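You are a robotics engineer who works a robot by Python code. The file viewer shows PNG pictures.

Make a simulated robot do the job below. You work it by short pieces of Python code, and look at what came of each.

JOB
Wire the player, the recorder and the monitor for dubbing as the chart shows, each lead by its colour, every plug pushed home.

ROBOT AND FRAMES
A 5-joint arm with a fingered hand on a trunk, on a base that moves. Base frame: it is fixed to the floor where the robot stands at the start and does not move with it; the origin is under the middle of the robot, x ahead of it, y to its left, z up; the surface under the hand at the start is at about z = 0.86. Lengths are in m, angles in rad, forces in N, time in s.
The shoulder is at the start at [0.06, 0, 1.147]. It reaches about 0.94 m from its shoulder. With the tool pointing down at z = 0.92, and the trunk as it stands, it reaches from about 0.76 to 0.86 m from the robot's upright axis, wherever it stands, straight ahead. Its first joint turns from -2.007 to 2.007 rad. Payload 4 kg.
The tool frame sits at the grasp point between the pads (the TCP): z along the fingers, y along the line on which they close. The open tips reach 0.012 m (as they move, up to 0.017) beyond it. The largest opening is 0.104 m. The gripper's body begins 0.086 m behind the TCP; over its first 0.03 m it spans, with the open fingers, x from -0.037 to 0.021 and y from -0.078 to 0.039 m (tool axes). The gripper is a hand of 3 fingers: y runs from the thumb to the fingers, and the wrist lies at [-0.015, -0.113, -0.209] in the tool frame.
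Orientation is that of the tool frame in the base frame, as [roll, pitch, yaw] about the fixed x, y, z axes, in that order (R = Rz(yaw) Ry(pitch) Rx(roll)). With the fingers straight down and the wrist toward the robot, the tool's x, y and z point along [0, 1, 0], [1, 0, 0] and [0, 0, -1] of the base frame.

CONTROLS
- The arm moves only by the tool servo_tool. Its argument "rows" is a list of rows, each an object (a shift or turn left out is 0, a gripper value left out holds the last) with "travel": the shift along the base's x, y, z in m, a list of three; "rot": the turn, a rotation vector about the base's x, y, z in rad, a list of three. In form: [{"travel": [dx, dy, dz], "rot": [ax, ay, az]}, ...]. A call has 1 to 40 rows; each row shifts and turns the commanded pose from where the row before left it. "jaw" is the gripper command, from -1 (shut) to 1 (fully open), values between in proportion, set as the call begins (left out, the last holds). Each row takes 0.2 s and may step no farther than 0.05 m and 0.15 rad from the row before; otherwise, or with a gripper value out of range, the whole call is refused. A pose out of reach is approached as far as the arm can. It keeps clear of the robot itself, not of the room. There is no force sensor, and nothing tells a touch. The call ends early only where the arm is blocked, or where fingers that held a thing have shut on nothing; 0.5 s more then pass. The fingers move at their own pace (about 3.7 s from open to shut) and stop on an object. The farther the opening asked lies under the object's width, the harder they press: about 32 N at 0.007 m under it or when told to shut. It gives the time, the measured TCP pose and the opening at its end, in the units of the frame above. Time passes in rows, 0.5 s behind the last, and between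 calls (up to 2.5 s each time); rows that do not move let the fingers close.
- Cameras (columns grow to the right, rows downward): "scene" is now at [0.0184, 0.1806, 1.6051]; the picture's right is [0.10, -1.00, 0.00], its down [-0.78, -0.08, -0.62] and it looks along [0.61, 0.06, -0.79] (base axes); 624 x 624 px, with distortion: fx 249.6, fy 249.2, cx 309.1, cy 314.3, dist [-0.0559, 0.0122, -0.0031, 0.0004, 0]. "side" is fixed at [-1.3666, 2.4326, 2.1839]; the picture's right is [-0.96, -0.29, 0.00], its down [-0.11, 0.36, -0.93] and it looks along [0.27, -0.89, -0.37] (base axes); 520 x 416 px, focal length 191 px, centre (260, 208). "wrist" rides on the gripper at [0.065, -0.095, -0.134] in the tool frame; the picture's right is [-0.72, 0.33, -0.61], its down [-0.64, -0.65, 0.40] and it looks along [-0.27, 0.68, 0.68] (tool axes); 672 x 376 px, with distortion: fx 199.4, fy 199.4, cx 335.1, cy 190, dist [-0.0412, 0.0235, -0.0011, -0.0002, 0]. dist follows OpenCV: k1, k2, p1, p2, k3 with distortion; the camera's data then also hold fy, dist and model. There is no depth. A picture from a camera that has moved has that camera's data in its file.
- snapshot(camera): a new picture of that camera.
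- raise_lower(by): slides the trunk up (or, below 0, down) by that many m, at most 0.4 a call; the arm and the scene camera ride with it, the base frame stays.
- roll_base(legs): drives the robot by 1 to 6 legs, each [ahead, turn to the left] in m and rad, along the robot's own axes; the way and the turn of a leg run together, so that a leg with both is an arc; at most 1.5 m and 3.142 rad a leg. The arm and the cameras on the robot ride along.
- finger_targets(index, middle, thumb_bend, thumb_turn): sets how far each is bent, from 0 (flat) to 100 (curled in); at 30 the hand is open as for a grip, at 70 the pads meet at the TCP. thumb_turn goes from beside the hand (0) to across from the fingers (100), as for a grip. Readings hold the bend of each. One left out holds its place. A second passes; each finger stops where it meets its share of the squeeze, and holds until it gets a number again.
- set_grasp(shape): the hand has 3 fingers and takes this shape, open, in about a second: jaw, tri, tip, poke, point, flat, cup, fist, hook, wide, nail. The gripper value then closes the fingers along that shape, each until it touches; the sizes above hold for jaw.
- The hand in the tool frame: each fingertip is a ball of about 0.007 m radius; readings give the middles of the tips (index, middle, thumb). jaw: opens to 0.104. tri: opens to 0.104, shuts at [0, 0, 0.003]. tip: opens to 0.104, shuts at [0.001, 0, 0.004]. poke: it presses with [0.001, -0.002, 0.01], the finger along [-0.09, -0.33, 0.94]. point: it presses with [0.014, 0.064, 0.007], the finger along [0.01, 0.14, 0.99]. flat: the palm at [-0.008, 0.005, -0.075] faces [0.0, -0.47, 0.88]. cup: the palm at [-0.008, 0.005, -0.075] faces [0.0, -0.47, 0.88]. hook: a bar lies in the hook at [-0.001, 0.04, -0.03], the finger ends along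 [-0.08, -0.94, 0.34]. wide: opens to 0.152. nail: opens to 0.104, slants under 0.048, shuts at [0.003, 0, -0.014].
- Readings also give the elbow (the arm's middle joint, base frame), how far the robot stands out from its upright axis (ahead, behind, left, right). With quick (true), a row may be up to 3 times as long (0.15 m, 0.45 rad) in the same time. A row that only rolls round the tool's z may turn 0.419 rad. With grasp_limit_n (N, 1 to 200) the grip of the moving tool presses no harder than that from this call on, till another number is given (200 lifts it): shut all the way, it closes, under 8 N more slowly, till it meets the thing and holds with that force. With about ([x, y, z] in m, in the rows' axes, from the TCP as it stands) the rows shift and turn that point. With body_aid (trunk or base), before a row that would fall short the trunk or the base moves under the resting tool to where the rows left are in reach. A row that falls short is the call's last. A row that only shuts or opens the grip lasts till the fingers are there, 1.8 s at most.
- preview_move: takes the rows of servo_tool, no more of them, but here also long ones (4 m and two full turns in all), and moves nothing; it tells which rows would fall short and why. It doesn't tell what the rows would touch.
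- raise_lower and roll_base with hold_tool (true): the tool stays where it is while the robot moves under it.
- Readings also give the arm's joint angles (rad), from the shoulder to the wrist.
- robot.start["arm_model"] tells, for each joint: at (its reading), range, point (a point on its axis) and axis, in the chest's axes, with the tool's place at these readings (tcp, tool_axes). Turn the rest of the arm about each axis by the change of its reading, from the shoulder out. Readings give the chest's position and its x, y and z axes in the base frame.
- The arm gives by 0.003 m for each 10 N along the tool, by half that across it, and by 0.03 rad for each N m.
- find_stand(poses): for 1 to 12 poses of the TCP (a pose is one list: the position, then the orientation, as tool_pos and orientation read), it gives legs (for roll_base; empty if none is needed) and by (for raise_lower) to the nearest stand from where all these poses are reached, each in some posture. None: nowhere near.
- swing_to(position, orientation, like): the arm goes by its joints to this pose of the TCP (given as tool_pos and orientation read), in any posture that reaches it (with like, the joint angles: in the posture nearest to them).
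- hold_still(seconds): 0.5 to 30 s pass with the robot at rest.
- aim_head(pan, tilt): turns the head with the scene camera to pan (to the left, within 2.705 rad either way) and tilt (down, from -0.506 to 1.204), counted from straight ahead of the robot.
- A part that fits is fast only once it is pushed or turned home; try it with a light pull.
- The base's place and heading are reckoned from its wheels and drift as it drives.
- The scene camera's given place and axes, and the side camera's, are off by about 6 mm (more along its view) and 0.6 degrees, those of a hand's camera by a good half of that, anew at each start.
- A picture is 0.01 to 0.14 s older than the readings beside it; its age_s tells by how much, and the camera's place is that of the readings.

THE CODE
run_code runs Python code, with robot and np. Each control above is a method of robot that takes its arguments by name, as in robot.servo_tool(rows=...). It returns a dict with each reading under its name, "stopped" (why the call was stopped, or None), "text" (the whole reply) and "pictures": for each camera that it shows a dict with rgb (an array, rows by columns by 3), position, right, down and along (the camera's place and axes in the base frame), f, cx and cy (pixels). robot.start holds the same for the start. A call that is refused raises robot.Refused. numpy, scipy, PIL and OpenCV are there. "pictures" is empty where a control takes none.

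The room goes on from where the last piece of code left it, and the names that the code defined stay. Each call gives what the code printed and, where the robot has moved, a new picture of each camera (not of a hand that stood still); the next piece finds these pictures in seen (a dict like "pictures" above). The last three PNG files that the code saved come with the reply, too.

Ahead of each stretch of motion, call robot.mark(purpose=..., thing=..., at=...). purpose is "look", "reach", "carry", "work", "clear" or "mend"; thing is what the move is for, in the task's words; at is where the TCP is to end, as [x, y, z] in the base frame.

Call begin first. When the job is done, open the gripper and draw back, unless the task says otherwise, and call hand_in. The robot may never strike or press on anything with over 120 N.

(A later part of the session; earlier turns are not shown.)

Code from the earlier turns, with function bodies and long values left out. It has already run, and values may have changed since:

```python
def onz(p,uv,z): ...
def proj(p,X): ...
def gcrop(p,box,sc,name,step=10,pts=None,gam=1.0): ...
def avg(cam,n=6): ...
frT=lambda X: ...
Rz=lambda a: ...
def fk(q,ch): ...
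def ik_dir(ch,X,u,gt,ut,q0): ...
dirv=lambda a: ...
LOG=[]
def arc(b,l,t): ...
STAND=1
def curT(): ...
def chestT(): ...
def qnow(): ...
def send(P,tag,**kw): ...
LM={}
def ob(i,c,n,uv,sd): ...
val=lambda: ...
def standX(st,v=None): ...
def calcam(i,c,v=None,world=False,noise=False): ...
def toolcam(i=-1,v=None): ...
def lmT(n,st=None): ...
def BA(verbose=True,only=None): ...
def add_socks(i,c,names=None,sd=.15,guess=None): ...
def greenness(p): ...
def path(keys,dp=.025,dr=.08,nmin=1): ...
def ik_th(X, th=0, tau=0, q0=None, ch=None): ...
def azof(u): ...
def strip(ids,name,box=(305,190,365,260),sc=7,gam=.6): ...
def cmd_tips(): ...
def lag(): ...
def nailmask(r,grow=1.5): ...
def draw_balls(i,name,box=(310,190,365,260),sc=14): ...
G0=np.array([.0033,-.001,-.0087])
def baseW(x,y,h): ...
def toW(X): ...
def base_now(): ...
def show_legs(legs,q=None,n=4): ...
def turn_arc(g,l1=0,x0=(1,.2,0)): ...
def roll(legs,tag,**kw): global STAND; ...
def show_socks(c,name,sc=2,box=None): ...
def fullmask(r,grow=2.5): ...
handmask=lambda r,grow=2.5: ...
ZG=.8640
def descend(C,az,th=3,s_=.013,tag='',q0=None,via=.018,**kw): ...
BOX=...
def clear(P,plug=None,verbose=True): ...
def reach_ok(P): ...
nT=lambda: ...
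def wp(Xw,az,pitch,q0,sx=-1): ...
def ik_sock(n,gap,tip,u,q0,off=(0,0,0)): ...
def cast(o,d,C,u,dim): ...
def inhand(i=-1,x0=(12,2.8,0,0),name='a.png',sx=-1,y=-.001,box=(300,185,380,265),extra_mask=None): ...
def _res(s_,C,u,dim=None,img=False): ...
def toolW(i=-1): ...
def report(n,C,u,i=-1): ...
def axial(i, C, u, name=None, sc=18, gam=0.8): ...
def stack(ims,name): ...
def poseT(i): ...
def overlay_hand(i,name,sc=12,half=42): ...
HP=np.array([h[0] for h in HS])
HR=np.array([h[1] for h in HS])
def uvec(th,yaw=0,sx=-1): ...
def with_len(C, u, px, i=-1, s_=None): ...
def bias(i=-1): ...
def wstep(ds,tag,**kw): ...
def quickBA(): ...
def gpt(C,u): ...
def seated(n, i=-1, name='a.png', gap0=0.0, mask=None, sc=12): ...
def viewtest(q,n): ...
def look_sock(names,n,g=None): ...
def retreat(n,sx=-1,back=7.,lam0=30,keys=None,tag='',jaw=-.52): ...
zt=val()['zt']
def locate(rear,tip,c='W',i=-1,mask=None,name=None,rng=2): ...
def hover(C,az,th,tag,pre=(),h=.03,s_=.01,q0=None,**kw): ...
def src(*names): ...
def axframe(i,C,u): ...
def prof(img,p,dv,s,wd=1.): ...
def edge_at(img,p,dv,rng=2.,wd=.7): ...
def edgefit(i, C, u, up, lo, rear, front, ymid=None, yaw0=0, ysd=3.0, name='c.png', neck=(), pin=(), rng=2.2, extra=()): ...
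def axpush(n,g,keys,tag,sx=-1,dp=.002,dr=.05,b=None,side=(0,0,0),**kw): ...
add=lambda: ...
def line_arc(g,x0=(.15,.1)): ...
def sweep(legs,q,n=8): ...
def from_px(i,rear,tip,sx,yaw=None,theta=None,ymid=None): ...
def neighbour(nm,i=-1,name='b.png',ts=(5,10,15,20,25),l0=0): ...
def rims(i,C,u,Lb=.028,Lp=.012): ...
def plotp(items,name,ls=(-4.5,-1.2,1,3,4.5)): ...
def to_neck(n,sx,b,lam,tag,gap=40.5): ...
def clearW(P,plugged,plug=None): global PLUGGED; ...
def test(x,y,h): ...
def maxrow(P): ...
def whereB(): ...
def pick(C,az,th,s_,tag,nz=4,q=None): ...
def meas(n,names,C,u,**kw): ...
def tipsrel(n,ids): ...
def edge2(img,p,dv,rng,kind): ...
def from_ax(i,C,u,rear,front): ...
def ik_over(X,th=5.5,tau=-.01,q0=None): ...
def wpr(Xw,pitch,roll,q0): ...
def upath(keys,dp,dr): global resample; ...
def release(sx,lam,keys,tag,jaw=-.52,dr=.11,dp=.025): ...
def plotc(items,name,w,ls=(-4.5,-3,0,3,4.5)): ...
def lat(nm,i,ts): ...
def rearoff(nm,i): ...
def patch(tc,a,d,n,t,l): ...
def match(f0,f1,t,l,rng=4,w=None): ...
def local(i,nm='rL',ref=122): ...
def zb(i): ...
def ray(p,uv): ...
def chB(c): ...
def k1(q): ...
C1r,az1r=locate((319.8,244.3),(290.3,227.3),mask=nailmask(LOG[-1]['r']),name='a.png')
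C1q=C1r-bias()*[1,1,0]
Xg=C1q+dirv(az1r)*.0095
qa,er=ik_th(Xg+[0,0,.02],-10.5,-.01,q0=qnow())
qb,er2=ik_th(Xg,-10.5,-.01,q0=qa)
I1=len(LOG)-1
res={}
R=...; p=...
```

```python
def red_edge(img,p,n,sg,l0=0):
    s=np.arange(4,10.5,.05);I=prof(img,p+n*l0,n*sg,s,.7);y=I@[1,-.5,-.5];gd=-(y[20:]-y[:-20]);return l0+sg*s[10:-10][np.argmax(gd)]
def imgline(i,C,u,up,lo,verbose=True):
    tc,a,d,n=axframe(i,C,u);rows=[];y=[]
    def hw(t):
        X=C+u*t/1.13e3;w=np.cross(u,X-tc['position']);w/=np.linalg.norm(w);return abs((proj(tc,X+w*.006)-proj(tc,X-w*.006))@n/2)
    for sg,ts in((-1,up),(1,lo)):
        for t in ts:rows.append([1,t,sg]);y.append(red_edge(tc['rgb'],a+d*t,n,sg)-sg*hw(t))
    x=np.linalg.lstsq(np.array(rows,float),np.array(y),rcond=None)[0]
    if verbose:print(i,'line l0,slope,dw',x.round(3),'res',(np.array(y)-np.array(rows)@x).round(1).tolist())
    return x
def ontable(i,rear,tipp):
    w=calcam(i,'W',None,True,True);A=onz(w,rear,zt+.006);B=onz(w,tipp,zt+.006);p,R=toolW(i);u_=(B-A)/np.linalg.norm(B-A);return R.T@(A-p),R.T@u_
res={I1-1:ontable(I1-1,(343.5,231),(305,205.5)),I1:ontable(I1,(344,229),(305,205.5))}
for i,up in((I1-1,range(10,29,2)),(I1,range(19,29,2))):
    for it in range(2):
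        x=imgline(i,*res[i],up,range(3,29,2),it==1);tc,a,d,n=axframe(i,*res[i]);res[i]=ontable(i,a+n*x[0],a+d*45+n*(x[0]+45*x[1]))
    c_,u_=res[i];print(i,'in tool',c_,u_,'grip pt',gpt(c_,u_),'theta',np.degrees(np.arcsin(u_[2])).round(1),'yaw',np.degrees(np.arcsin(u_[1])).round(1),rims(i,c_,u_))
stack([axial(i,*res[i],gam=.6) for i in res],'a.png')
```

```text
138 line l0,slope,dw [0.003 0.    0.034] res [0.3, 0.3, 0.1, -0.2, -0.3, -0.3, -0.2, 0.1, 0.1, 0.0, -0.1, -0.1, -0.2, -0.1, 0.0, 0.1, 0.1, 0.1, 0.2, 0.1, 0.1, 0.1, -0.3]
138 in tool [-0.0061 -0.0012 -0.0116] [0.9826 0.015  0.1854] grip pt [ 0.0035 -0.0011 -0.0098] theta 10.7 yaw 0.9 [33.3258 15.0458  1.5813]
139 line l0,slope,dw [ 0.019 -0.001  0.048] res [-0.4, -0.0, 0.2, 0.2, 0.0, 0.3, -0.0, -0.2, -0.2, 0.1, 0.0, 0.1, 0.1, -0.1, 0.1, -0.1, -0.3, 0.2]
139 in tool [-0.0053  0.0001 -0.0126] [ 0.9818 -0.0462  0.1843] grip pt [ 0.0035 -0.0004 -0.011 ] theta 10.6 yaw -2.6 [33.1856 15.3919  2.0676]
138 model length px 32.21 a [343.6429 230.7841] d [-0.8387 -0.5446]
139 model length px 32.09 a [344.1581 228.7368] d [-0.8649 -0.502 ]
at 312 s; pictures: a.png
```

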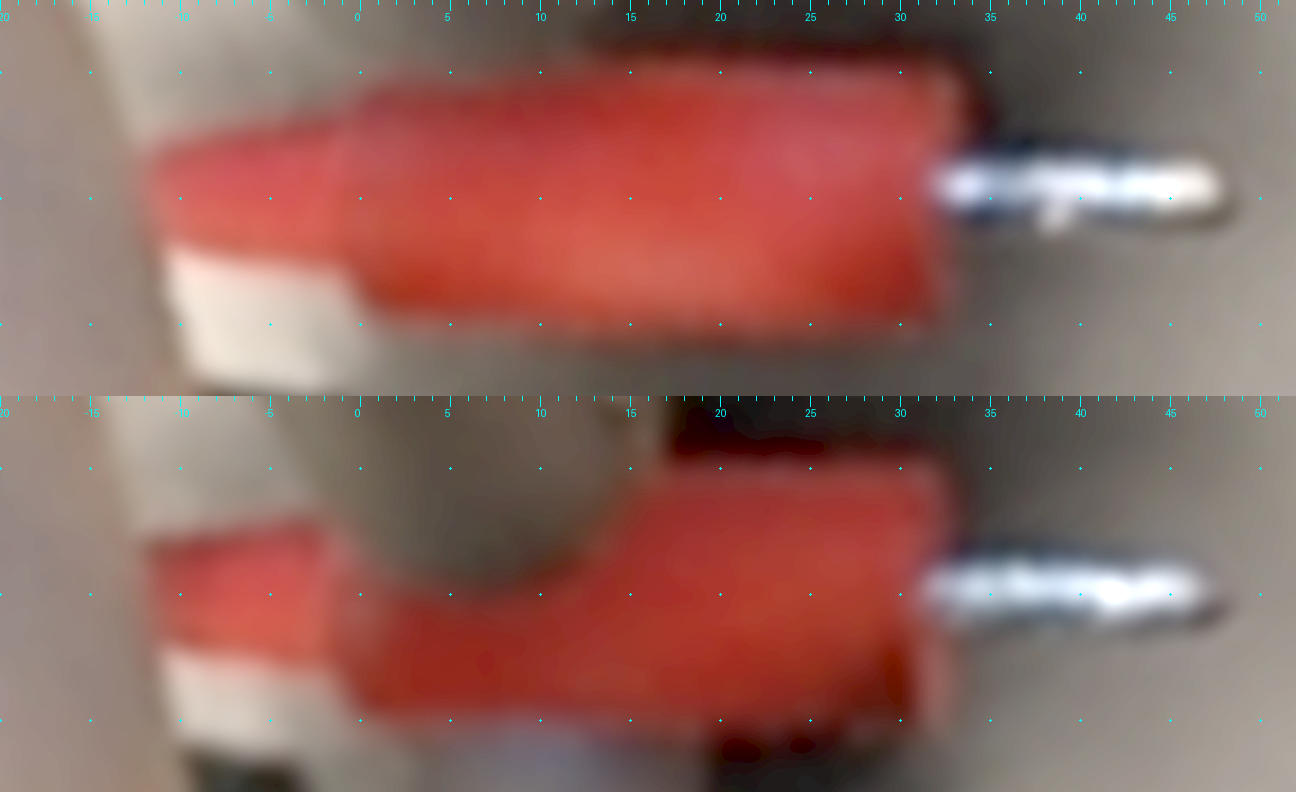

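```python
c30,u30=res[I1];tip=c30+u30*.04
p,R=curT();X=p+R@G0;q0=qnow()
q1,er=ik_th(X+[0,0,.017],-10.5,-.01,q0=q0);assert er<1e-4
q2,er=ik_dir(chestT(),lmT([.744,.455,.899]),dirv(azof(nT())+29),G0,u30,q1);assert er<1e-4
q3,er=ik_dir(chestT(),lmT([.755,.41,.902]),dirv(azof(nT())+6),G0,u30,q2);assert er<1e-4
q4=ik_sock('pR',.011,tip,u30,q3)
for q in(q0,q1,q2,q3,q4):print(np.degrees(q).round(1))
P=path([q1,q2,q3,q4],dp=.014,dr=.085);print(len(P),maxrow(P));cl=clear(P,plug=1)
for p_,R_ in P:print(toW(p_+R_@G0).round(3),round(azof(R_@u30)-azof(nT()),1),round(np.degrees(np.arcsin((R_@u30)[2])),1))
assert cl>.008 and reach_ok(P) and maxrow(P)[1]<.15
robot.mark(purpose='carry',thing='red plug to the player OUT R socket',at=frT(P[-1][0]).tolist())
send(P,'r1 carry',jaw=-1,grasp_limit_n=7);print(lag())
LOG[-1]['W']=avg('wrist',12)
stack([axial(I1,c30,u30,gam=.6),axial(-1,c30,u30,gam=.6)],'a.png')
```

```text
[-92.2  49.4  99.   -7.   17. ]
[-92.2  47.2  99.8  -5.8  16.9]
[-88.9  54.3  74.1  38.1  38.5]
[-85.9  60.6  60.9  49.6  58.8]
[-86.1  64.9  53.1  53.8  65.1]
19 (np.float64(0.010143317125752187), np.float64(0.10213837958196714))
clear {'player': (13, 18, 23), 'table': (1, 0, 0), 'pL': (-2, 18, 2), 'pV': (14, 18, 2)}
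[0.742 0.49  0.863] 52.1 -0.1
[0.742 0.49  0.87 ] 52.2 -0.2
[0.742 0.49  0.877] 52.2 -0.2
[0.742 0.488 0.884] 51.5 0.1
[0.742 0.486 0.887] 49.7 0.6
[0.742 0.482 0.89 ] 47.4 1.0
[0.743 0.478 0.892] 44.7 1.2
[0.743 0.474 0.894] 41.4 1.2
[0.743 0.468 0.896] 37.7 0.9
[0.744 0.462 0.898] 33.4 0.4
[0.744 0.454 0.899] 28.4 0.0
[0.745 0.444 0.9  ] 23.1 0.0
[0.747 0.434 0.901] 18.0 0.0
[0.75  0.424 0.902] 13.5 0.0
[0.752 0.416 0.902] 9.5 0.0
[0.755 0.41  0.902] 6.1 0.0
[0.76  0.406 0.901] 3.3 -0.0
[0.766 0.403 0.9  ] 1.3 -0.0
[0.772 0.402 0.898] -0.0 0.0
Traceback (most recent call last):
  File "code194", line 10, in <module>
    assert cl>.008 and reach_ok(P) and maxrow(P)[1]<.15
           ^^^^^^^^^^^^^^^^^^^^^^^^^^^^^^^^^^^^^^^^^^^^
AssertionError
at 312 s; pictures: none, as the robot has not moved
```

```python
for k,(h,r_) in enumerate(zip(HP,HR)):
    p,R=P[-1];print(k,h,r_,((toW(p+R@h)-LM['pL'](val()))*1e3).round(1))
print(R.T@[0,0,1],R.T@nT())
tc=toolcam(-1);gcrop(LOG[134]['W'],(315,140,415,250),11,'a.png',10,gam=.6,pts=proj(tc,HP[:9]))
print(proj(tc,HP[:9]))
gcrop(LOG[121]['S'],(322,325,382,370),20,'b.png',10,gam=.6,pts=proj(calcam(121,'S',None,True,True),toolW(121)[0]+HP[:9]@toolW(121)[1].T))
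```

```text
0 [ 0.004  0.009 -0.013] 0.007 [-42.3  25.   -3.4]
1 [ 0.005  0.021 -0.022] 0.009 [-43.6  10.1  -2.4]
2 [ 0.007  0.032 -0.038] 0.01 [-45.1  -7.9   5.1]
3 [ 0.011  0.029 -0.064] 0.011 [-45.8 -19.8  28.7]
4 [-0.009  0.002 -0.036] 0.009 [-59.   20.4  17.8]
5 [-0.01   0.022 -0.028] 0.0095 [-59.5   8.1   0.1]
6 [-0.009  0.028 -0.062] 0.011 [-65.  -15.1  25. ]
7 [ 0.003 -0.013 -0.015] 0.008 [-42.7  42.5  10.2]
8 [ 0.003 -0.035 -0.025] 0.011 [-43.5  55.5  30.5]
9 [ 0.    -0.039 -0.05 ] 0.012 [-50.9  46.   53. ]
10 [ 0.068 -0.1   -0.142] 0.025 [  1.8  38.6 171.2]
11 [-0.02   0.024 -0.073] 0.008 [-77.7 -16.1  34.9]
12 [-0.02   0.012 -0.07 ] 0.008 [-76.5  -4.5  39. ]
13 [-0.02  -0.005 -0.083] 0.008 [-78.2   2.8  59. ]
14 [-0.02 -0.03 -0.1 ] 0.008 [-80.1  14.7  86.8]
15 [ 0.015  0.024 -0.073] 0.008 [-43.3 -21.   39.4]
16 [ 0.015  0.012 -0.07 ] 0.008 [-42.2  -9.3  43.5]
17 [ 0.015 -0.005 -0.083] 0.008 [-43.8  -2.   63.6]
18 [ 0.015 -0.03  -0.1  ] 0.008 [-45.8   9.8  91.3]
19 [-0.015  -0.1135 -0.2092] 0.05 [-91.5  25.6 223.4]
20 [-0.015  -0.0894 -0.1773] 0.04 [-86.7  22.5 183.8]
21 [-0.015  -0.0684 -0.1493] 0.035 [-82.5  19.8 149.2]
22 [-0.015  -0.0563 -0.1333] 0.028 [-80.2  18.2 129.4]
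[ 0.1294 -0.5478 -0.8265] [ 0.9818 -0.0462  0.1843]
[[339.8364 214.4978]
 [349.468  200.5346]
 [363.3562 183.4445]
 [382.6921 167.8241]
 [366.9234 221.2783]
 [366.058  207.6403]
 [397.1299 186.4374]
 [333.884  234.6849]
 [332.236  256.4948]]
at 312 s; pictures: a.png, b.png
```

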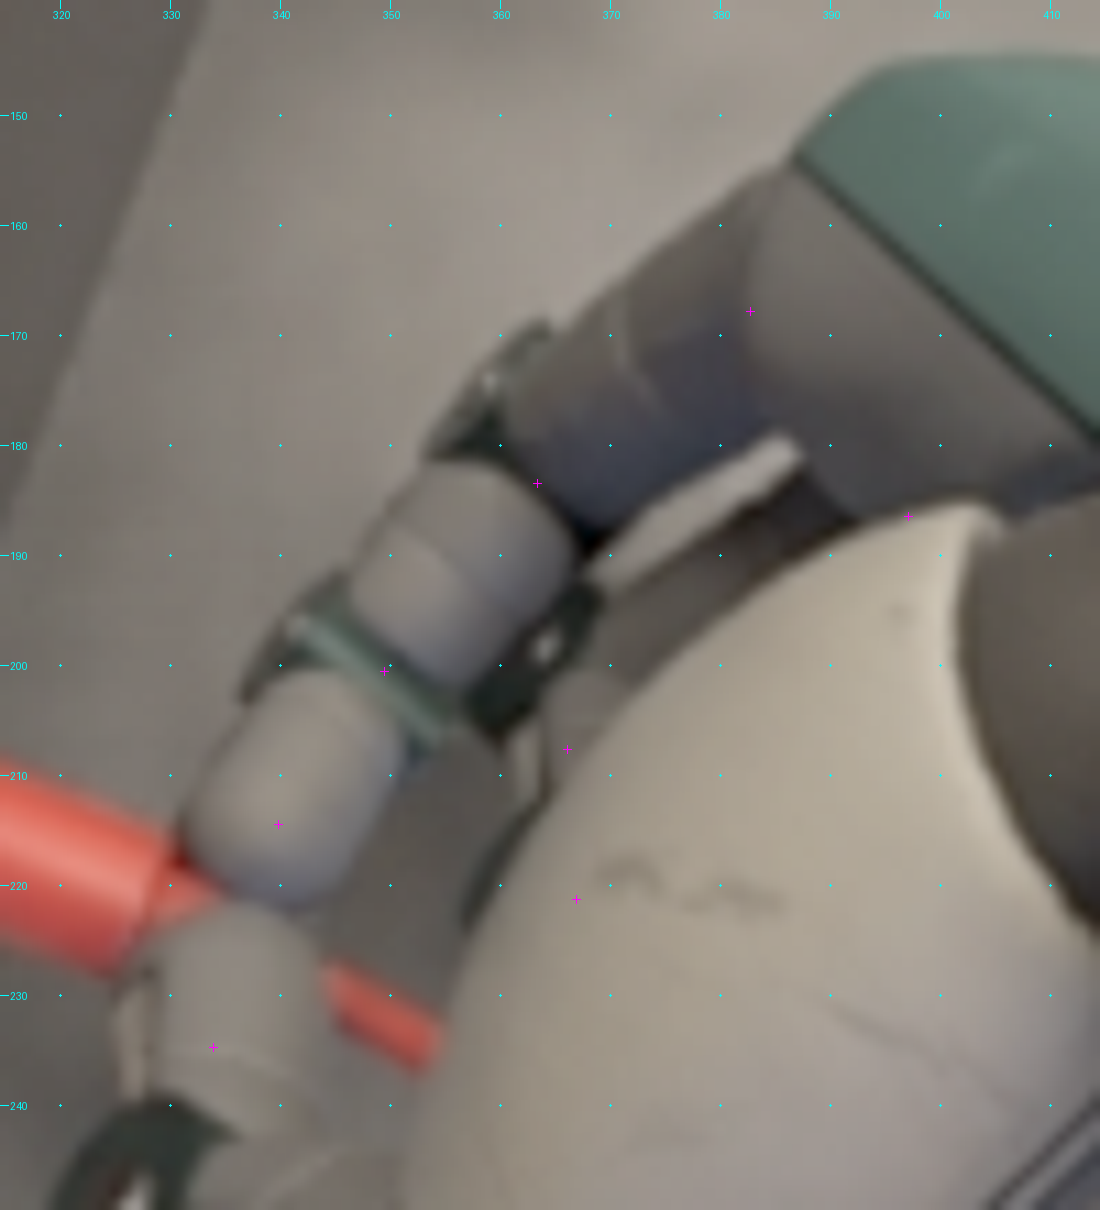

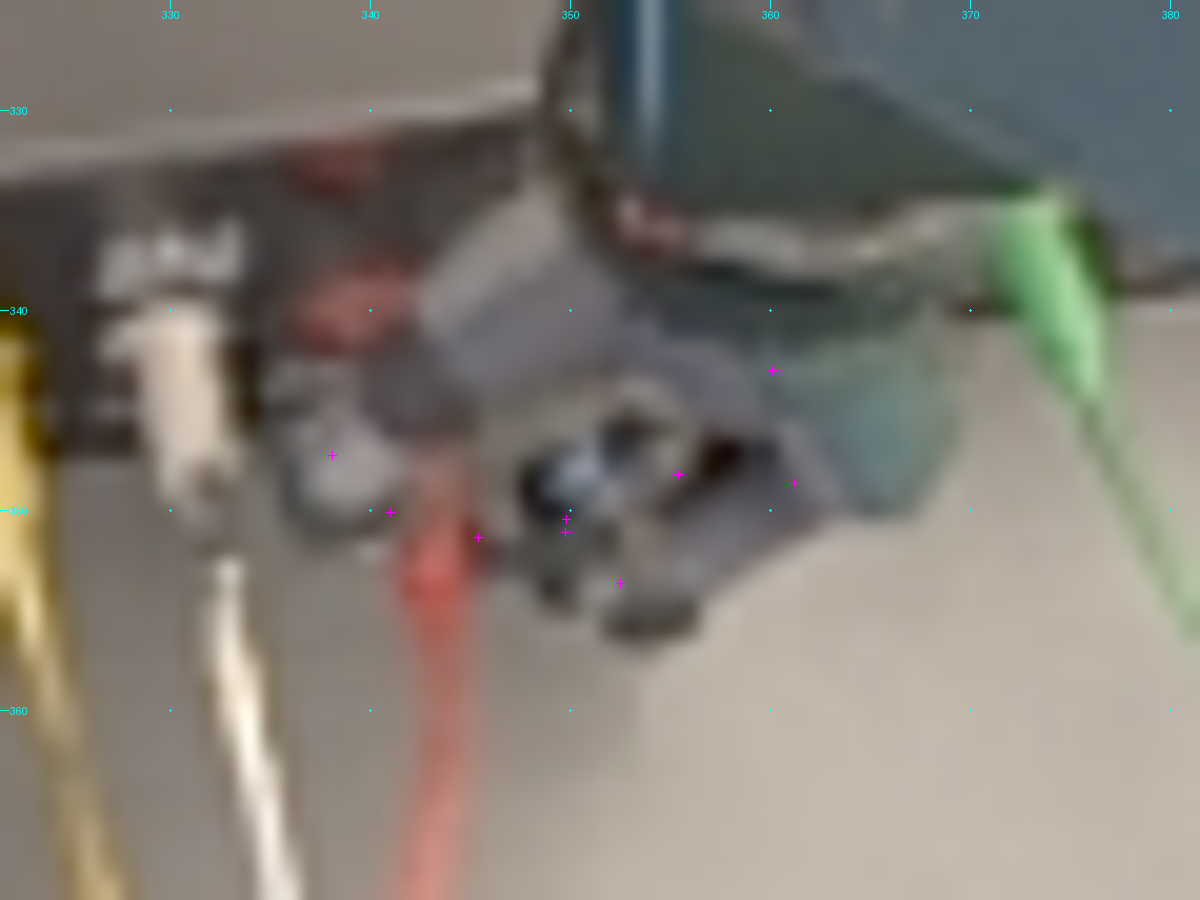

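```python
for k,e in enumerate(LOG):
    if any(w in e['tag'] for w in('press','firm','square')):
        p,R=toolW(k);print(k,e['tag'],'lam',round(np.degrees(np.arcsin(R[0,2])),1),e['r']['gripper_width'],e['r']['fingertips'][0],e['r']['fingertips'][2])
def dense(idx,op=0):
    pts=[];rr=[]
    for a_,b_ in zip(idx,idx[1:]):
        for f in np.linspace(0,1,6):
            sh=lambda k:np.array([0,op*{0:1,1:.7,2:.4,3:0,5:.5,4:.7}.get(k,0),0])
            pts.append((HP[a_]+sh(a_))*(1-f)+(HP[b_]+sh(b_))*f);rr.append(HR[a_]*(1-f)+HR[b_]*f)
    return np.array(pts),np.array(rr)
def clr_white(p,R,op=0):
    o=[]
    for idx in([0,1,2,3],[4,5,6]):
        pts,rr=dense(idx,op);X=toW(p+pts@R.T);c=LM['pL'](val())
        o.append((np.minimum(np.linalg.norm(X-np.clip(X,c-[.025,0,0],c),axis=1)-.006,np.linalg.norm(X-np.clip(X,c-[.038,0,0],c),axis=1)-.0035)-rr).min()*1e3)
    return round(min(o),1)
gg=np.array([.0035,-.0006,-.011])
for az in(-52,-57,-62,-66):
    sh=np.array([.79,.4])-.70*np.array([np.cos(np.radians(az)),np.sin(np.radians(az))]);h=az-85
    bw=sh-.06*np.array([np.cos(np.radians(h)),np.sin(np.radians(h))]);ch=(lmT(np.r_[bw,1.1467]),Rz(np.radians(h+azof(nT()))));print('az',az,'base',bw.round(3),h)
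    q=np.radians([-85,50,95,0,20])
    for lam,yw,gp,op in((10.6,-2.6,28,0),(14,0,28,0),(18,0,20,0),(20,0,20,.008),(23,0,20,.008),(20,0,41,.008),(23,0,34,0),(26,0,34,0),(29,0,34,0)):
        q,er=ik_dir(ch,lmT('pR')-nT()*gp*1e-3,nT(),gg,uvec(lam,yw,1),q);p,R=fk(q,ch)
        X=toW(p+HP@R.T);dpl=(np.linalg.norm(X-np.clip(X,*BOX['player']),axis=1)-HR);dt=(X[:,2]-HR-zt).min()
        print('   ',lam,gp,op,np.degrees(q).round(0),round(er,4),'tau',round(-np.degrees(np.arcsin(R[2,1]))),'white',clr_white(p,R,op),'player',round(dpl.min()*1e3),dpl.argmin(),'table',round(dt*1e3))
```

```text
36 w1 press lam 31.8 0.0031 [0.0089, 0.0045, -0.0146] [0.0051, -0.0108, -0.0157]
44 w1 firm lam 35.8 0.0042 [0.0039, 0.0073, -0.014] [0.0036, -0.012, -0.0161]
45 w1 firm2 lam 35.8 0.0045 [0.0039, 0.0073, -0.014] [0.0036, -0.012, -0.0161]
57 g1 press lam 35.7 0.0037 [0.0041, 0.006, -0.0157] [0.0059, -0.0136, -0.0149]
58 g1 firm lam 35.5 0.0042 [0.0041, 0.006, -0.0157] [0.0059, -0.0136, -0.0149]
59 g1 firm2 lam 35.6 0.0046 [0.0041, 0.006, -0.0157] [0.0045, -0.0139, -0.0164]
74 y1 press lam 30.9 0.0019 [0.0042, 0.0059, -0.0142] [0.0023, -0.0114, -0.0156]
90 g2 press lam 30.9 0.0026 [0.0048, 0.0063, -0.0141] [0.0046, -0.0117, -0.0155]
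91 g2 firm lam 30.7 0.0031 [0.0048, 0.0063, -0.0141] [0.0046, -0.0117, -0.0155]
102 y2 press lam 33.8 0.0041 [0.0043, 0.0054, -0.0146] [0.0038, -0.0117, -0.0148]
114 w2 press lam 29.0 0.0024 [0.0033, 0.006, -0.0142] [0.0018, -0.0109, -0.0164]
115 w2 square lam 29.0 0.0025 [0.0033, 0.006, -0.0142] [0.0018, -0.0109, -0.0164]
134 r2 press lam 29.0 0.0029 [0.003, 0.0058, -0.0142] [0.0017, -0.0105, -0.0161]
135 r2 firm lam 29.0 0.0034 [0.003, 0.0058, -0.0142] [0.0017, -0.0105, -0.0161]
az -52 base [0.403 0.993] -137
    10.6 28 0 [-82.  66.  51.  51.  43.] 0.0 tau 28 white -8.6 player 19 8 table 31
    14 28 0 [-82.  60.  63.  37.  42.] 0.0 tau 22 white -6.4 player 20 1 table 32
    18 20 0 [-83.  58.  69.  28.  44.] 0.0 tau 17 white -5.9 player 13 1 table 33
    20 20 0.008 [-83.  57.  73.  22.  45.] 0.0 tau 15 white -9.1 player 13 0 table 33
    23 20 0.008 [-83.  55.  77.  15.  45.] 0.0 tau 12 white -7.9 player 13 0 table 34
    20 41 0.008 [-81.  55.  78.  19.  43.] 0.0 tau 14 white -4.2 player 34 0 table 33
    23 34 0 [-82.  54.  81.  12.  44.] 0.0 tau 11 white -0.6 player 27 0 table 34
    26 34 0 [-82.  53.  85.   4.  45.] 0.0 tau 7 white 1.0 player 27 0 table 34
    29 34 0 [-82.  53.  88.  -4.  45.] 0.0 tau 3 white 2.5 player 28 0 table 35
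az -57 base [0.456 1.024] -142
    10.6 28 0 [-82.  65.  53.  48.  38.] 0.0 tau 26 white -7.9 player 19 8 table 31
    14 28 0 [-82.  59.  66.  32.  37.] 0.0 tau 18 white -4.8 player 20 1 table 32
    18 20 0 [-83.  57.  73.  21.  38.] 0.0 tau 13 white -3.8 player 13 1 table 33
    20 20 0.008 [-83.  56.  76.  15.  39.] 0.0 tau 10 white -7.0 player 13 0 table 34
    23 20 0.008 [-83.  54.  82.   6.  39.] 0.0 tau 6 white -5.1 player 13 0 table 35
    20 41 0.008 [-81.  54.  81.  11.  37.] 0.0 tau 8 white -2.2 player 34 0 table 34
    23 34 0 [-82.  53.  85.   3.  38.] 0.0 tau 4 white 2.4 player 27 0 table 35
    26 34 0 [-82.  53.  89.  -7.  38.] 0.0 tau -1 white 4.2 player 27 0 table 36
    29 34 0 [-82.  53.  93. -17.  38.] 0.0 tau -7 white 6.3 player 28 0 table 34
az -62 base [0.512 1.051] -147
    10.6 28 0 [-82.  64.  56.  44.  33.] 0.0 tau 23 white -6.8 player 19 8 table 32
    14 28 0 [-82.  57.  71.  25.  31.] 0.0 tau 13 white -2.9 player 20 1 table 33
    18 20 0 [-83.  55.  78.  12.  33.] 0.0 tau 6 white -0.9 player 13 1 table 34
    20 20 0.008 [-83.  54.  82.   5.  33.] 0.0 tau 3 white -3.5 player 13 0 table 35
    23 20 0.008 [-83.  54.  87.  -7.  33.] 0.0 tau -4 white -0.5 player 13 0 table 35
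    20 41 0.008 [-81.  53.  87.  -1.  31.] 0.0 tau 0 white 1.6 player 34 0 table 36
    23 34 0 [-82.  53.  90. -11.  31.] 0.0 tau -6 white 6.4 player 27 0 table 35
    26 34 0 [-82.  54.  95. -25.  31.] 0.0 tau -14 white 9.5 player 27 0 table 33
    29 34 0 [-82.  56.  98. -41.  28.] 0.0 tau -25 white 13.6 player 28 0 table 26
az -66 base [0.558 1.069] -151
    10.6 28 0 [-82.  62.  60.  39.  29.] 0.0 tau 20 white -5.4 player 19 8 table 32
    14 28 0 [-82.  56.  76.  16.  27.] 0.0 tau 7 white -0.6 player 20 1 table 34
    18 20 0 [-83.  54.  83.   1.  28.] 0.0 tau -1 white 1.9 player 13 1 table 36
    20 20 0.008 [-83.  53.  88.  -8.  28.] 0.0 tau -6 white 0.8 player 13 0 table 35
    23 20 0.008 [-83.  54.  93. -24.  27.] 0.0 tau -16 white 4.7 player 13 0 table 32
    20 41 0.008 [-81.  53.  92. -17.  25.] 0.0 tau -11 white 6.1 player 34 0 table 34
    23 34 0 [-82.  54.  96. -31.  25.] 0.0 tau -20 white 12.2 player 27 0 table 30
    26 34 0 [-82.  60.  98. -56.  21.] 0.0 tau -37 white 16.9 player 8 10 table 19
    29 34 0 [-82.  67.  95. -75.  18.] 0.0083 tau -51 white 19.6 player 9 10 table 5
at 312 s; pictures: none, as the robot has not moved
```

```python
q1,er=ik_th(curT()[0]+curT()[1]@G0+[0,0,.036],-10.5,-.01,q0=qnow())
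for rho,t_ in((.60,-44),(.60,-47),(.60,-50),(.60,-53)):
    lg_=[-rho*np.radians(-t_),np.radians(t_)];ch=chB(arc(base_now(),*lg_));p,R=fk(q1,ch)
    print(rho,t_,'base',toW(ch[0])[:2].round(3),'hand',toW(p+R@G0).round(3),'plug az',round(azof(R@u30)-azof(nT()),1))
    q=q1.copy()
    for lam,yw,gp,op in((10.6,-2.6,42,0),(10.6,-2.6,28,0),(12,0,28,0),(14,0,28,0),(16,0,20,0),(18,0,20,0),(18,0,20,.008),(20,0,20,.008),(18,0,41,.008),(20,0,34,0),(23,-3,34,0),(26,-6,34,0)):
        q,er=ik_dir(ch,lmT('pR')-nT()*gp*1e-3,nT(),gg,uvec(lam,yw,1),q);p,R=fk(q,ch)
        X=toW(p+HP@R.T);dpl=(np.linalg.norm(X-np.clip(X,*BOX['player']),axis=1)-HR);dt=(X[:,2]-HR-zt).min()
        print('   ',lam,yw,gp,op,np.degrees(q).round(0),round(er,4),'tau',round(-np.degrees(np.arcsin(R[2,1]))),'white',clr_white(p,R,op),'player',round(dpl.min()*1e3),dpl.argmin(),'table',round(dt*1e3))
```

```text
0.6 -44 base [0.555 1.083] hand [0.725 0.485 0.9  ] plug az 8.2
    10.6 -2.6 42 0 [-93.  66.  52.  42.  27.] 0.0 tau 18 white -1.8 player 33 8 table 32
    10.6 -2.6 28 0 [-94.  68.  47.  45.  28.] 0.0 tau 20 white -5.3 player 19 8 table 32
    12 0 28 0 [-94.  63.  60.  30.  26.] 0.0 tau 12 white -2.5 player 20 1 table 34
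    14 0 28 0 [-94.  60.  67.  21.  27.] 0.0 tau 7 white -0.5 player 20 1 table 34
    16 0 20 0 [-95.  59.  71.  14.  27.] 0.0 tau 3 white 0.2 player 13 1 table 35
    18 0 20 0 [-95.  58.  76.   5.  28.] 0.0 tau -1 white 2.1 player 13 1 table 36
    18 0 20 0.008 [-95.  58.  76.   5.  28.] 0.0 tau -1 white -1.4 player 13 1 table 36
    20 0 20 0.008 [-95.  57.  80.  -5.  27.] 0.0 tau -7 white 1.1 player 13 0 table 35
    18 0 41 0.008 [-93.  56.  81.  -3.  25.] 0.0 tau -6 white 3.7 player 34 1 table 35
    20 0 34 0 [-94.  56.  84. -11.  26.] 0.0 tau -10 white 8.1 player 27 0 table 34
    23 -3 34 0 [-94.  56.  85. -15.  30.] 0.0 tau -11 white 8.4 player 27 8 table 34
    26 -6 34 0 [-94.  56.  87. -18.  33.] 0.0 tau -11 white 8.6 player 26 8 table 33
0.6 -47 base [0.585 1.091] hand [0.724 0.485 0.9  ] plug az 5.2
    10.6 -2.6 42 0 [-94.  64.  56.  37.  25.] 0.0 tau 15 white -0.8 player 33 8 table 33
    10.6 -2.6 28 0 [-95.  66.  52.  40.  26.] 0.0 tau 17 white -4.2 player 19 8 table 33
    12 0 28 0 [-95.  61.  65.  23.  23.] 0.0 tau 8 white -0.8 player 20 1 table 34
    14 0 28 0 [-95.  58.  72.  13.  24.] 0.0 tau 2 white 1.3 player 20 1 table 35
    16 0 20 0 [-96.  58.  76.   5.  24.] 0.0 tau -2 white 2.4 player 13 1 table 36
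    18 0 20 0 [-96.  57.  81.  -6.  24.] 0.0 tau -8 white 4.9 player 13 1 table 34
    18 0 20 0.008 [-96.  57.  81.  -6.  24.] 0.0 tau -8 white 1.8 player 13 1 table 34
    20 0 20 0.008 [-96.  57.  85. -18.  23.] 0.0 tau -16 white 4.7 player 13 0 table 33
    18 0 41 0.008 [-94.  56.  86. -16.  22.] 0.0 tau -14 white 7.2 player 34 1 table 33
    20 0 34 0 [-95.  57.  89. -26.  22.] 0.0 tau -21 white 12.2 player 23 10 table 30
    23 -3 34 0 [-94.  58.  90. -32.  25.] 0.0 tau -23 white 13.2 player 20 10 table 28
    26 -6 34 0 [-94.  59.  91. -36.  29.] 0.0 tau -24 white 13.7 player 18 10 table 27
0.6 -50 base [0.616 1.098] hand [0.723 0.485 0.9  ] plug az 2.2
    10.6 -2.6 42 0 [-94.  62.  62.  29.  22.] 0.0 tau 11 white 0.8 player 33 8 table 34
    10.6 -2.6 28 0 [-95.  64.  57.  34.  23.] 0.0 tau 13 white -2.8 player 19 8 table 33
    12 0 28 0 [-96.  59.  71.  14.  21.] 0.0 tau 2 white 1.2 player 20 1 table 35
    14 0 28 0 [-96.  57.  78.   2.  20.] 0.0 tau -5 white 3.9 player 20 1 table 35
    16 0 20 0 [-96.  57.  82.  -8.  21.] 0.0 tau -10 white 5.7 player 13 1 table 34
    18 0 20 0 [-96.  57.  87. -22.  20.] 0.0 tau -19 white 9.3 player 13 1 table 31
    18 0 20 0.008 [-96.  57.  87. -22.  20.] 0.0 tau -19 white 5.9 player 13 1 table 31
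    20 0 20 0.008 [-96.  60.  90. -40.  18.] 0.0 tau -30 white 9.5 player -5 10 table 23
    18 0 41 0.008 [-95.  58.  92. -39.  17.] 0.0 tau -29 white 12.0 player 4 10 table 24
    20 0 34 0 [-95.  64.  92. -59.  14.] 0.0 tau -44 white 18.0 player -7 10 table 15
    23 -3 34 0 [-95.  69.  89. -70.  16.] 0.0017 tau -52 white 19.5 player -6 10 table 6
    26 -6 34 0 [-95.  70.  89. -70.  21.] 0.0038 tau -50 white 19.4 player -5 10 table 5
0.6 -53 base [0.647 1.103] hand [0.721 0.486 0.9  ] plug az -0.8
    10.6 -2.6 42 0 [-95.  59.  69.  19.  19.] 0.0 tau 6 white 3.1 player 33 8 table 35
    10.6 -2.6 28 0 [-96.  61.  64.  25.  20.] 0.0 tau 8 white -0.7 player 19 8 table 34
    12 0 28 0 [-96.  57.  78.   1.  17.] 0.0 tau -5 white 4.2 player 20 1 table 35
    14 0 28 0 [-96.  56.  85. -15.  17.] 0.0 tau -15 white 8.2 player 20 1 table 33
    16 0 20 0 [-97.  57.  89. -27.  17.] 0.0 tau -23 white 10.8 player 13 1 table 28
    18 0 20 0 [-97.  63.  91. -53.  14.] 0.0 tau -40 white 15.9 player -25 10 table 17
    18 0 20 0.008 [-97.  63.  91. -53.  14.] 0.0 tau -40 white 12.4 player -25 10 table 17
    20 0 20 0.008 [-97.  69.  89. -70.  12.] 0.0059 tau -53 white 16.9 player -25 10 table 7
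    18 0 41 0.008 [-96.  69.  90. -71.  11.] 0.0059 tau -54 white 19.5 player -10 10 table 8
    20 0 34 0 [-96.  69.  90. -71.  12.] 0.0111 tau -53 white 19.6 player -17 10 table 7
    23 -3 34 0 [-96.  69.  90. -71.  16.] 0.0138 tau -52 white 19.6 player -17 10 table 6
    26 -6 34 0 [-96.  69.  89. -70.  21.] 0.0159 tau -50 white 19.5 player -16 10 table 5
at 312 s; pictures: none, as the robot has not moved
```

```python
legs=[[float(-.59*np.radians(50.5)),float(np.radians(-50.5))]]
P=upath([q1],.008,.06);print(len(P));assert reach_ok(P);show_legs(legs,q1,5);assert sweep(legs,q1)>.03
robot.mark(purpose='carry',thing='red plug to the player OUT R socket',at=frT(lmT('pR')-nT()*.04-[0,0,.009]).tolist())
send(P,'r1 lift',jaw=-1,grasp_limit_n=7);LOG[-1]['W']=avg('wrist',12);I2=len(LOG)-1
stack([axial(I1,c30,u30,gam=.6),axial(-1,c30,u30,gam=.6)],'a.png')
assert LOG[-1]['r']['gripper_width']>.004 and LOG[-1]['r']['stopped'] is None
roll(legs,'roll L2');whereB();LOG[-1]['W']=avg('wrist',12);I3=len(LOG)-1
stack([axial(i,c30,u30,gam=.6) for i in(I1,I2,I3)],'a.png')
show_socks('W','b.png');show_socks('S','c.png')
```

```text
6
base [0.263 0.887] -129 leg 1.312 0.374 tcp [0.737 0.484 0.89 ] wrist [0.623 0.539 1.092]
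base [0.336 0.962] -139 leg 1.374 0.396 tcp [0.732 0.481 0.89 ] wrist [0.629 0.556 1.092]
base [0.42  1.022] -150 leg 1.427 0.426 tcp [0.726 0.48  0.89 ] wrist [0.638 0.571 1.092]
base [0.514 1.066] -160 leg 1.468 0.461 tcp [0.72  0.479 0.89 ] wrist [0.649 0.584 1.092]
base [0.614 1.094] -170 leg 1.5 0.5 tcp [0.714 0.479 0.89 ] wrist [0.663 0.595 1.092]
clear {'player': (44, 0, 2), 'table': (38, 0, 0)}
r1 lift t 313.0 stop None tcp [0.5416, 0.6239, 0.8883] w 0.0058 tips [[0.0045, 0.0091, -0.0145], [-0.0092, -0.0021, -0.0583], [0.0022, -0.0129, -0.0142]] bend [75.0, 100.0, 50.0, 100.0] q [-92.3  45.  100.1  -4.   17.1] base [-0.0592, 0.8008, -1.841] chz 1.1466
  n 5 T [0.7033 0.4333 0.889 ] err mm [ 0.87 -0.44 -1.27] deg [-0.01 -0.17  0.12]
139 model length px 32.09 a [344.1581 228.7368] d [-0.8649 -0.502 ]
-1 model length px 32.09 a [344.1581 228.7368] d [-0.8649 -0.502 ]
roll L2 t 316.5 stop None tcp [0.4973, 0.5911, 0.8896] w 0.0058 tips [[0.0045, 0.0091, -0.0145], [-0.0092, -0.0021, -0.0583], [0.0027, -0.0135, -0.0151]] bend [75.0, 100.0, 50.0, 100.0] q [-92.4  45.  100.   -3.9  17. ] base [0.2566, 1.1679, -2.736] chz 1.1478
base W [   0.598    1.082 -170.385]
139 model length px 32.09 a [344.1581 228.7368] d [-0.8649 -0.502 ]
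140 model length px 32.09 a [344.1581 228.7368] d [-0.8649 -0.502 ]
141 model length px 32.09 a [344.1581 228.7368] d [-0.8649 -0.502 ]
W {'pR': [254.2, 111.7], 'pL': [271.6, 99.9], 'pV': [285.8, 90.5], 'iL': [77.0, 229.0], 'iV': [147.2, 184.2], 'rV': [322.6, 66.0], 'rL': [328.9, 61.8], 'rR': [334.3, 58.2], 'oV': [348.7, 48.8], 'oL': [352.1, 46.5], 'oR': [355.1, 44.5], 'mA': [367.3, 36.4], 'mB': [369.9, 34.7], 'mO': [372.8, 32.8]}
S {'pR': [205.2, 367.3], 'pL': [203.4, 358.4], 'pV': [201.7, 350.0], 'iR': [216.9, 422.7], 'iL': [214.4, 411.2], 'iV': [212.1, 400.3], 'rV': [195.8, 319.9], 'rL': [194.4, 313.2], 'rR': [193.2, 306.7], 'oV': [189.4, 286.9], 'oL': [188.4, 281.5], 'oR': [187.4, 276.3], 'mA': [183.0, 252.4], 'mB': [181.9, 246.4], 'mO': [180.7, 239.5]}
at 316 s; pictures: scene, wrist, side, a.png, b.png, c.png
```

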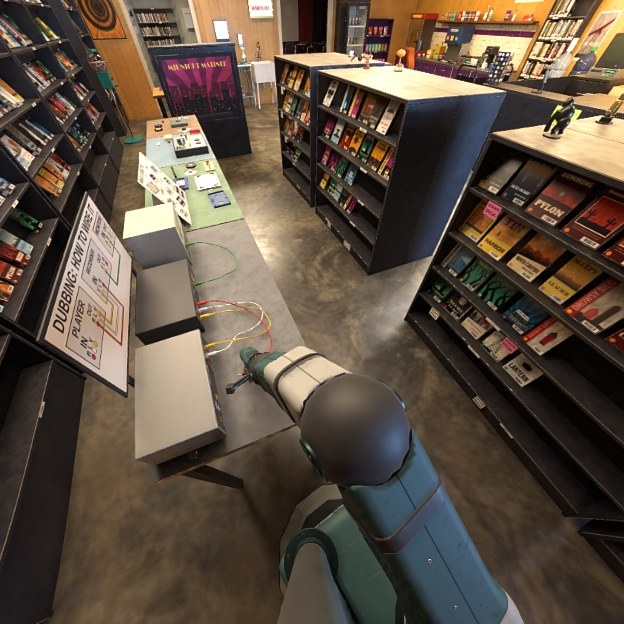

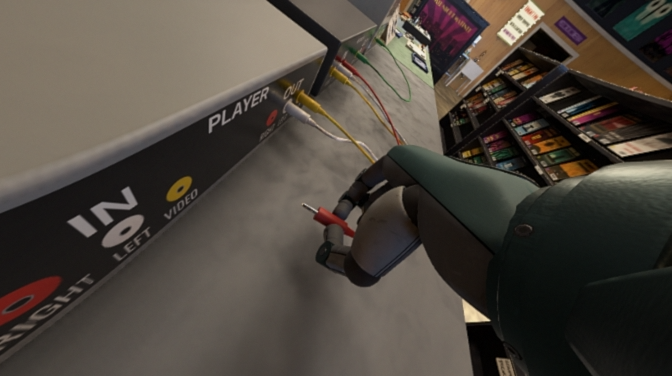

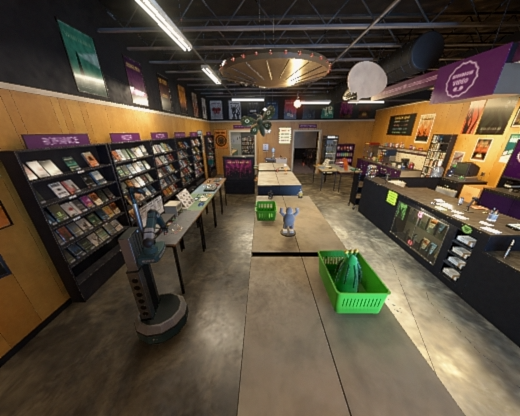

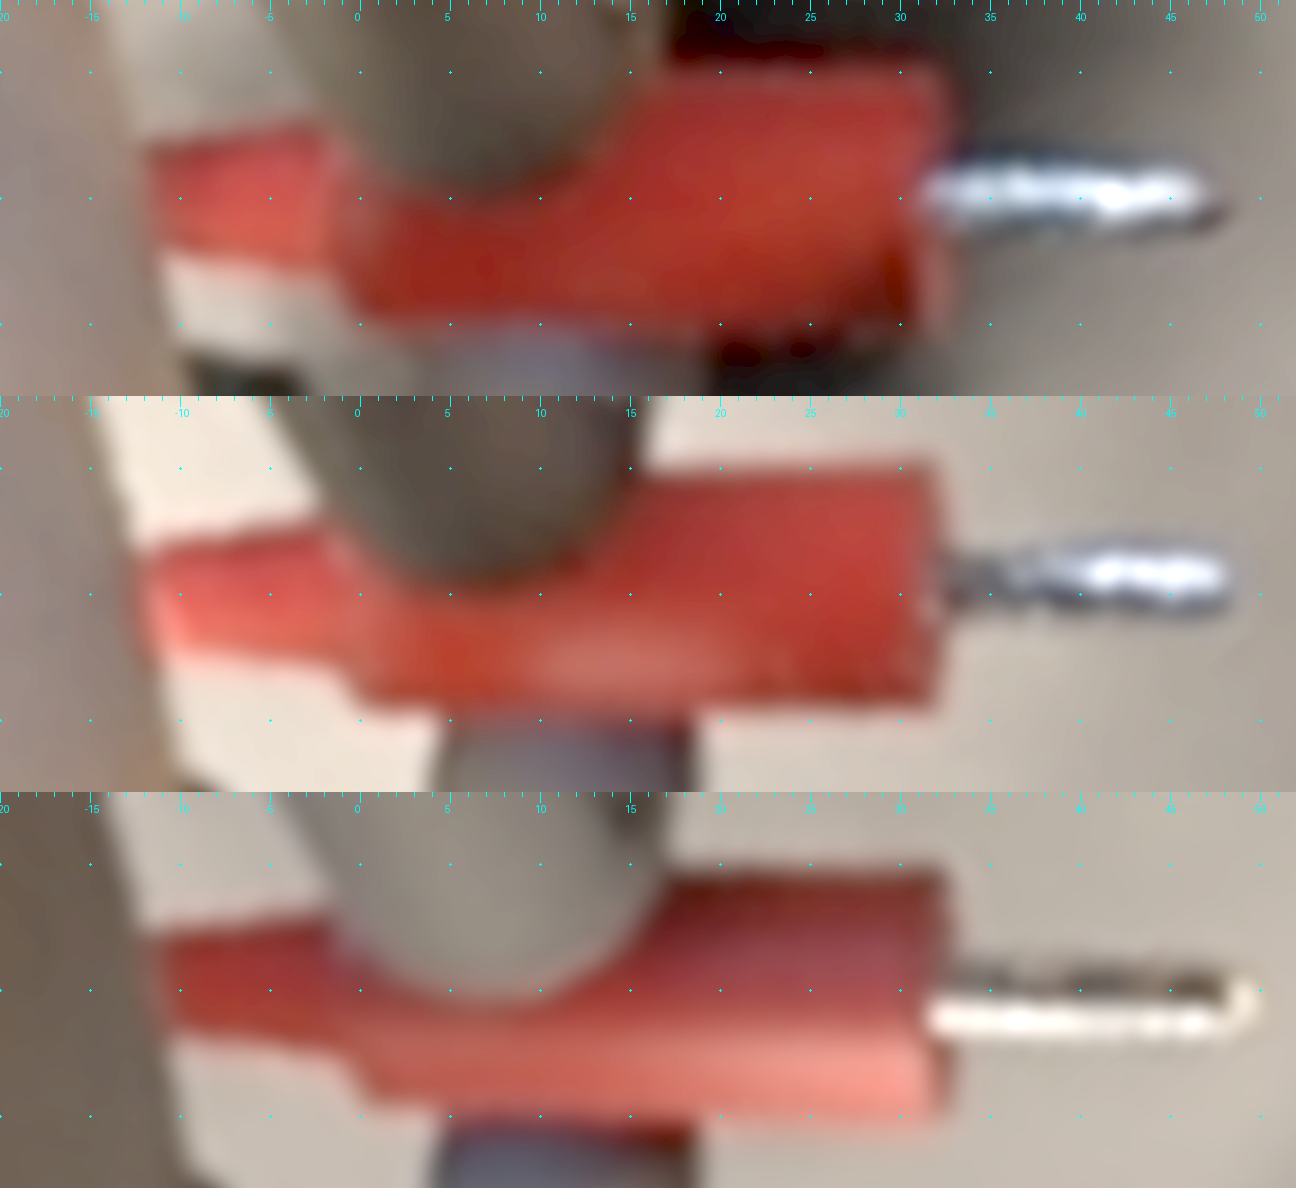

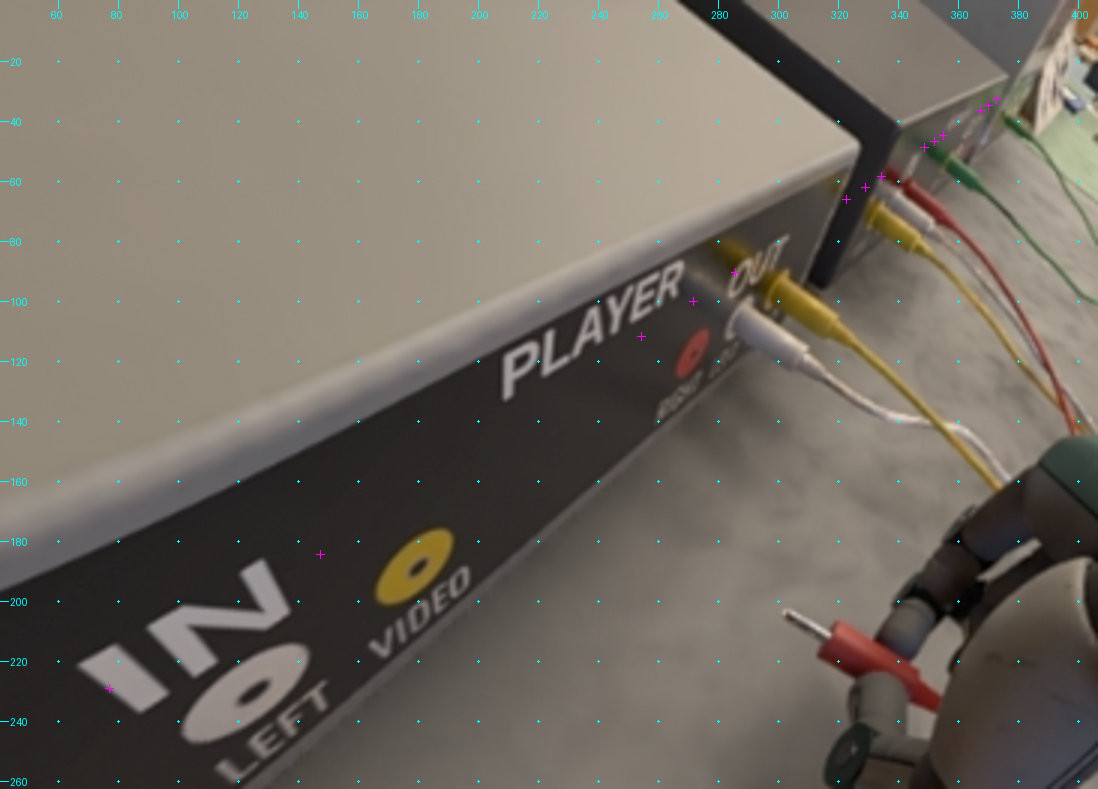

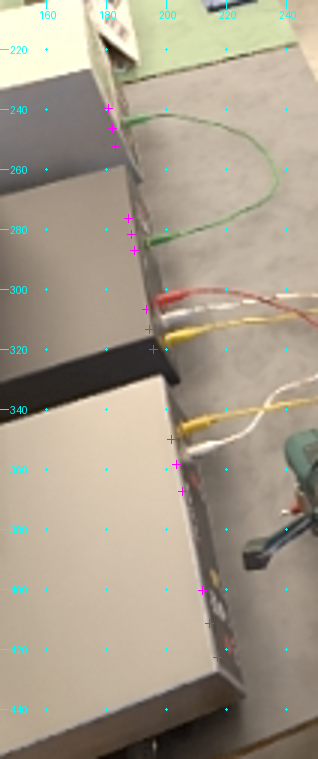

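```python
add_socks(-1,'W',['iL','iV','pR'],.15,dict(iL=(124,230),iV=(179.5,188.5),pR=(271.5,117.5)))
ob(I3,'W','rV',np.array([331.7,70.3]),.8);ob(I3,'W','pV',np.array([299.2,96.2]),.6);ob(I3,'W','oV',np.array([356.3,52.5]),1.)
BA(1);whereB();print('bias',bias()*1e3)
for i in(I2,I3):imgline(i,c30,u30,range(19,30,2),range(2,30,2))
plotc([(i,c30,u30,l0) for i,l0 in((I1,0),(I2,-.4),(I3,.3))],'a.png',[.3,.59,.11],ls=(-4.5,-.8,.8,3.8,5))
show_socks('W','b.png')
```

```text
note 141 W iL [124 230] [124.6 230. ] [11.84  0.84 12.08]
141 W {'iL': [0.0, 0.0], 'iV': [-0.0, -0.1], 'pR': [-0.2, 0.2], 'rV': [0.8, 0.8], 'pV': [0.3, -0.2], 'oV': [-0.1, 0.8]}
tips [[1.2, 0.7], [-0.4, 0.5], [1.1, -0.9], [0.3, 0.5], [1.4, 0.4], [0.9, 1.4], [0.2, 1.7], [1.0, 1.6], [1.6, 1.6]]
cost 730.6 786 | dW0 0.6±0.1, wW0 5.7±0.5, dW1 0.5±0.1, wW1 -3.2±0.4, dW2 -6.4±0.2, wW2 9.2±0.3, zt 859.3±0.8, zs 899.8±0.2, dXr 0.0±0.1, dXm 0.3±0.3, sp 34.0±0.0, YrL 162.8±0.1, YoL -19.0±0.1, dXf 1.1±0.7, st9x 71.1±0.5, st9y 65.2±0.4, st9a 75.1±1.4
base W [   0.606    1.088 -169.769]
bias [-0.0028  0.0277 -0.1549]
140 line l0,slope,dw [ 0.189 -0.015 -0.362] res [0.1, -0.1, 0.1, 0.0, -0.2, 0.0, -0.2, -0.2, -0.1, -0.1, 0.0, 0.1, 0.2, 0.4, 0.4, 0.3, -0.1, -0.2, -0.4, -0.1]
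141 line l0,slope,dw [ 0.023  0.019 -0.13 ] res [0.3, 0.1, 0.1, -0.2, -0.3, -0.1, -0.2, 0.0, 0.1, 0.0, -0.1, 0.0, 0.1, 0.1, 0.1, 0.1, 0.0, 0.0, 0.0, -0.0]
W {'pR': [271.4, 117.4], 'pL': [286.8, 105.7], 'pV': [299.4, 96.1], 'iR': [17.7, 303.3], 'iL': [124.6, 230.2], 'iV': [179.5, 188.5], 'rV': [332.4, 71.2], 'rL': [338.1, 66.9], 'rR': [343.1, 63.2], 'oV': [356.1, 53.4], 'oL': [359.2, 51.1], 'oR': [362.0, 49.0], 'mA': [373.2, 40.5], 'mB': [375.6, 38.7], 'mO': [378.2, 36.7]}
at 316 s; pictures: a.png, b.png
```

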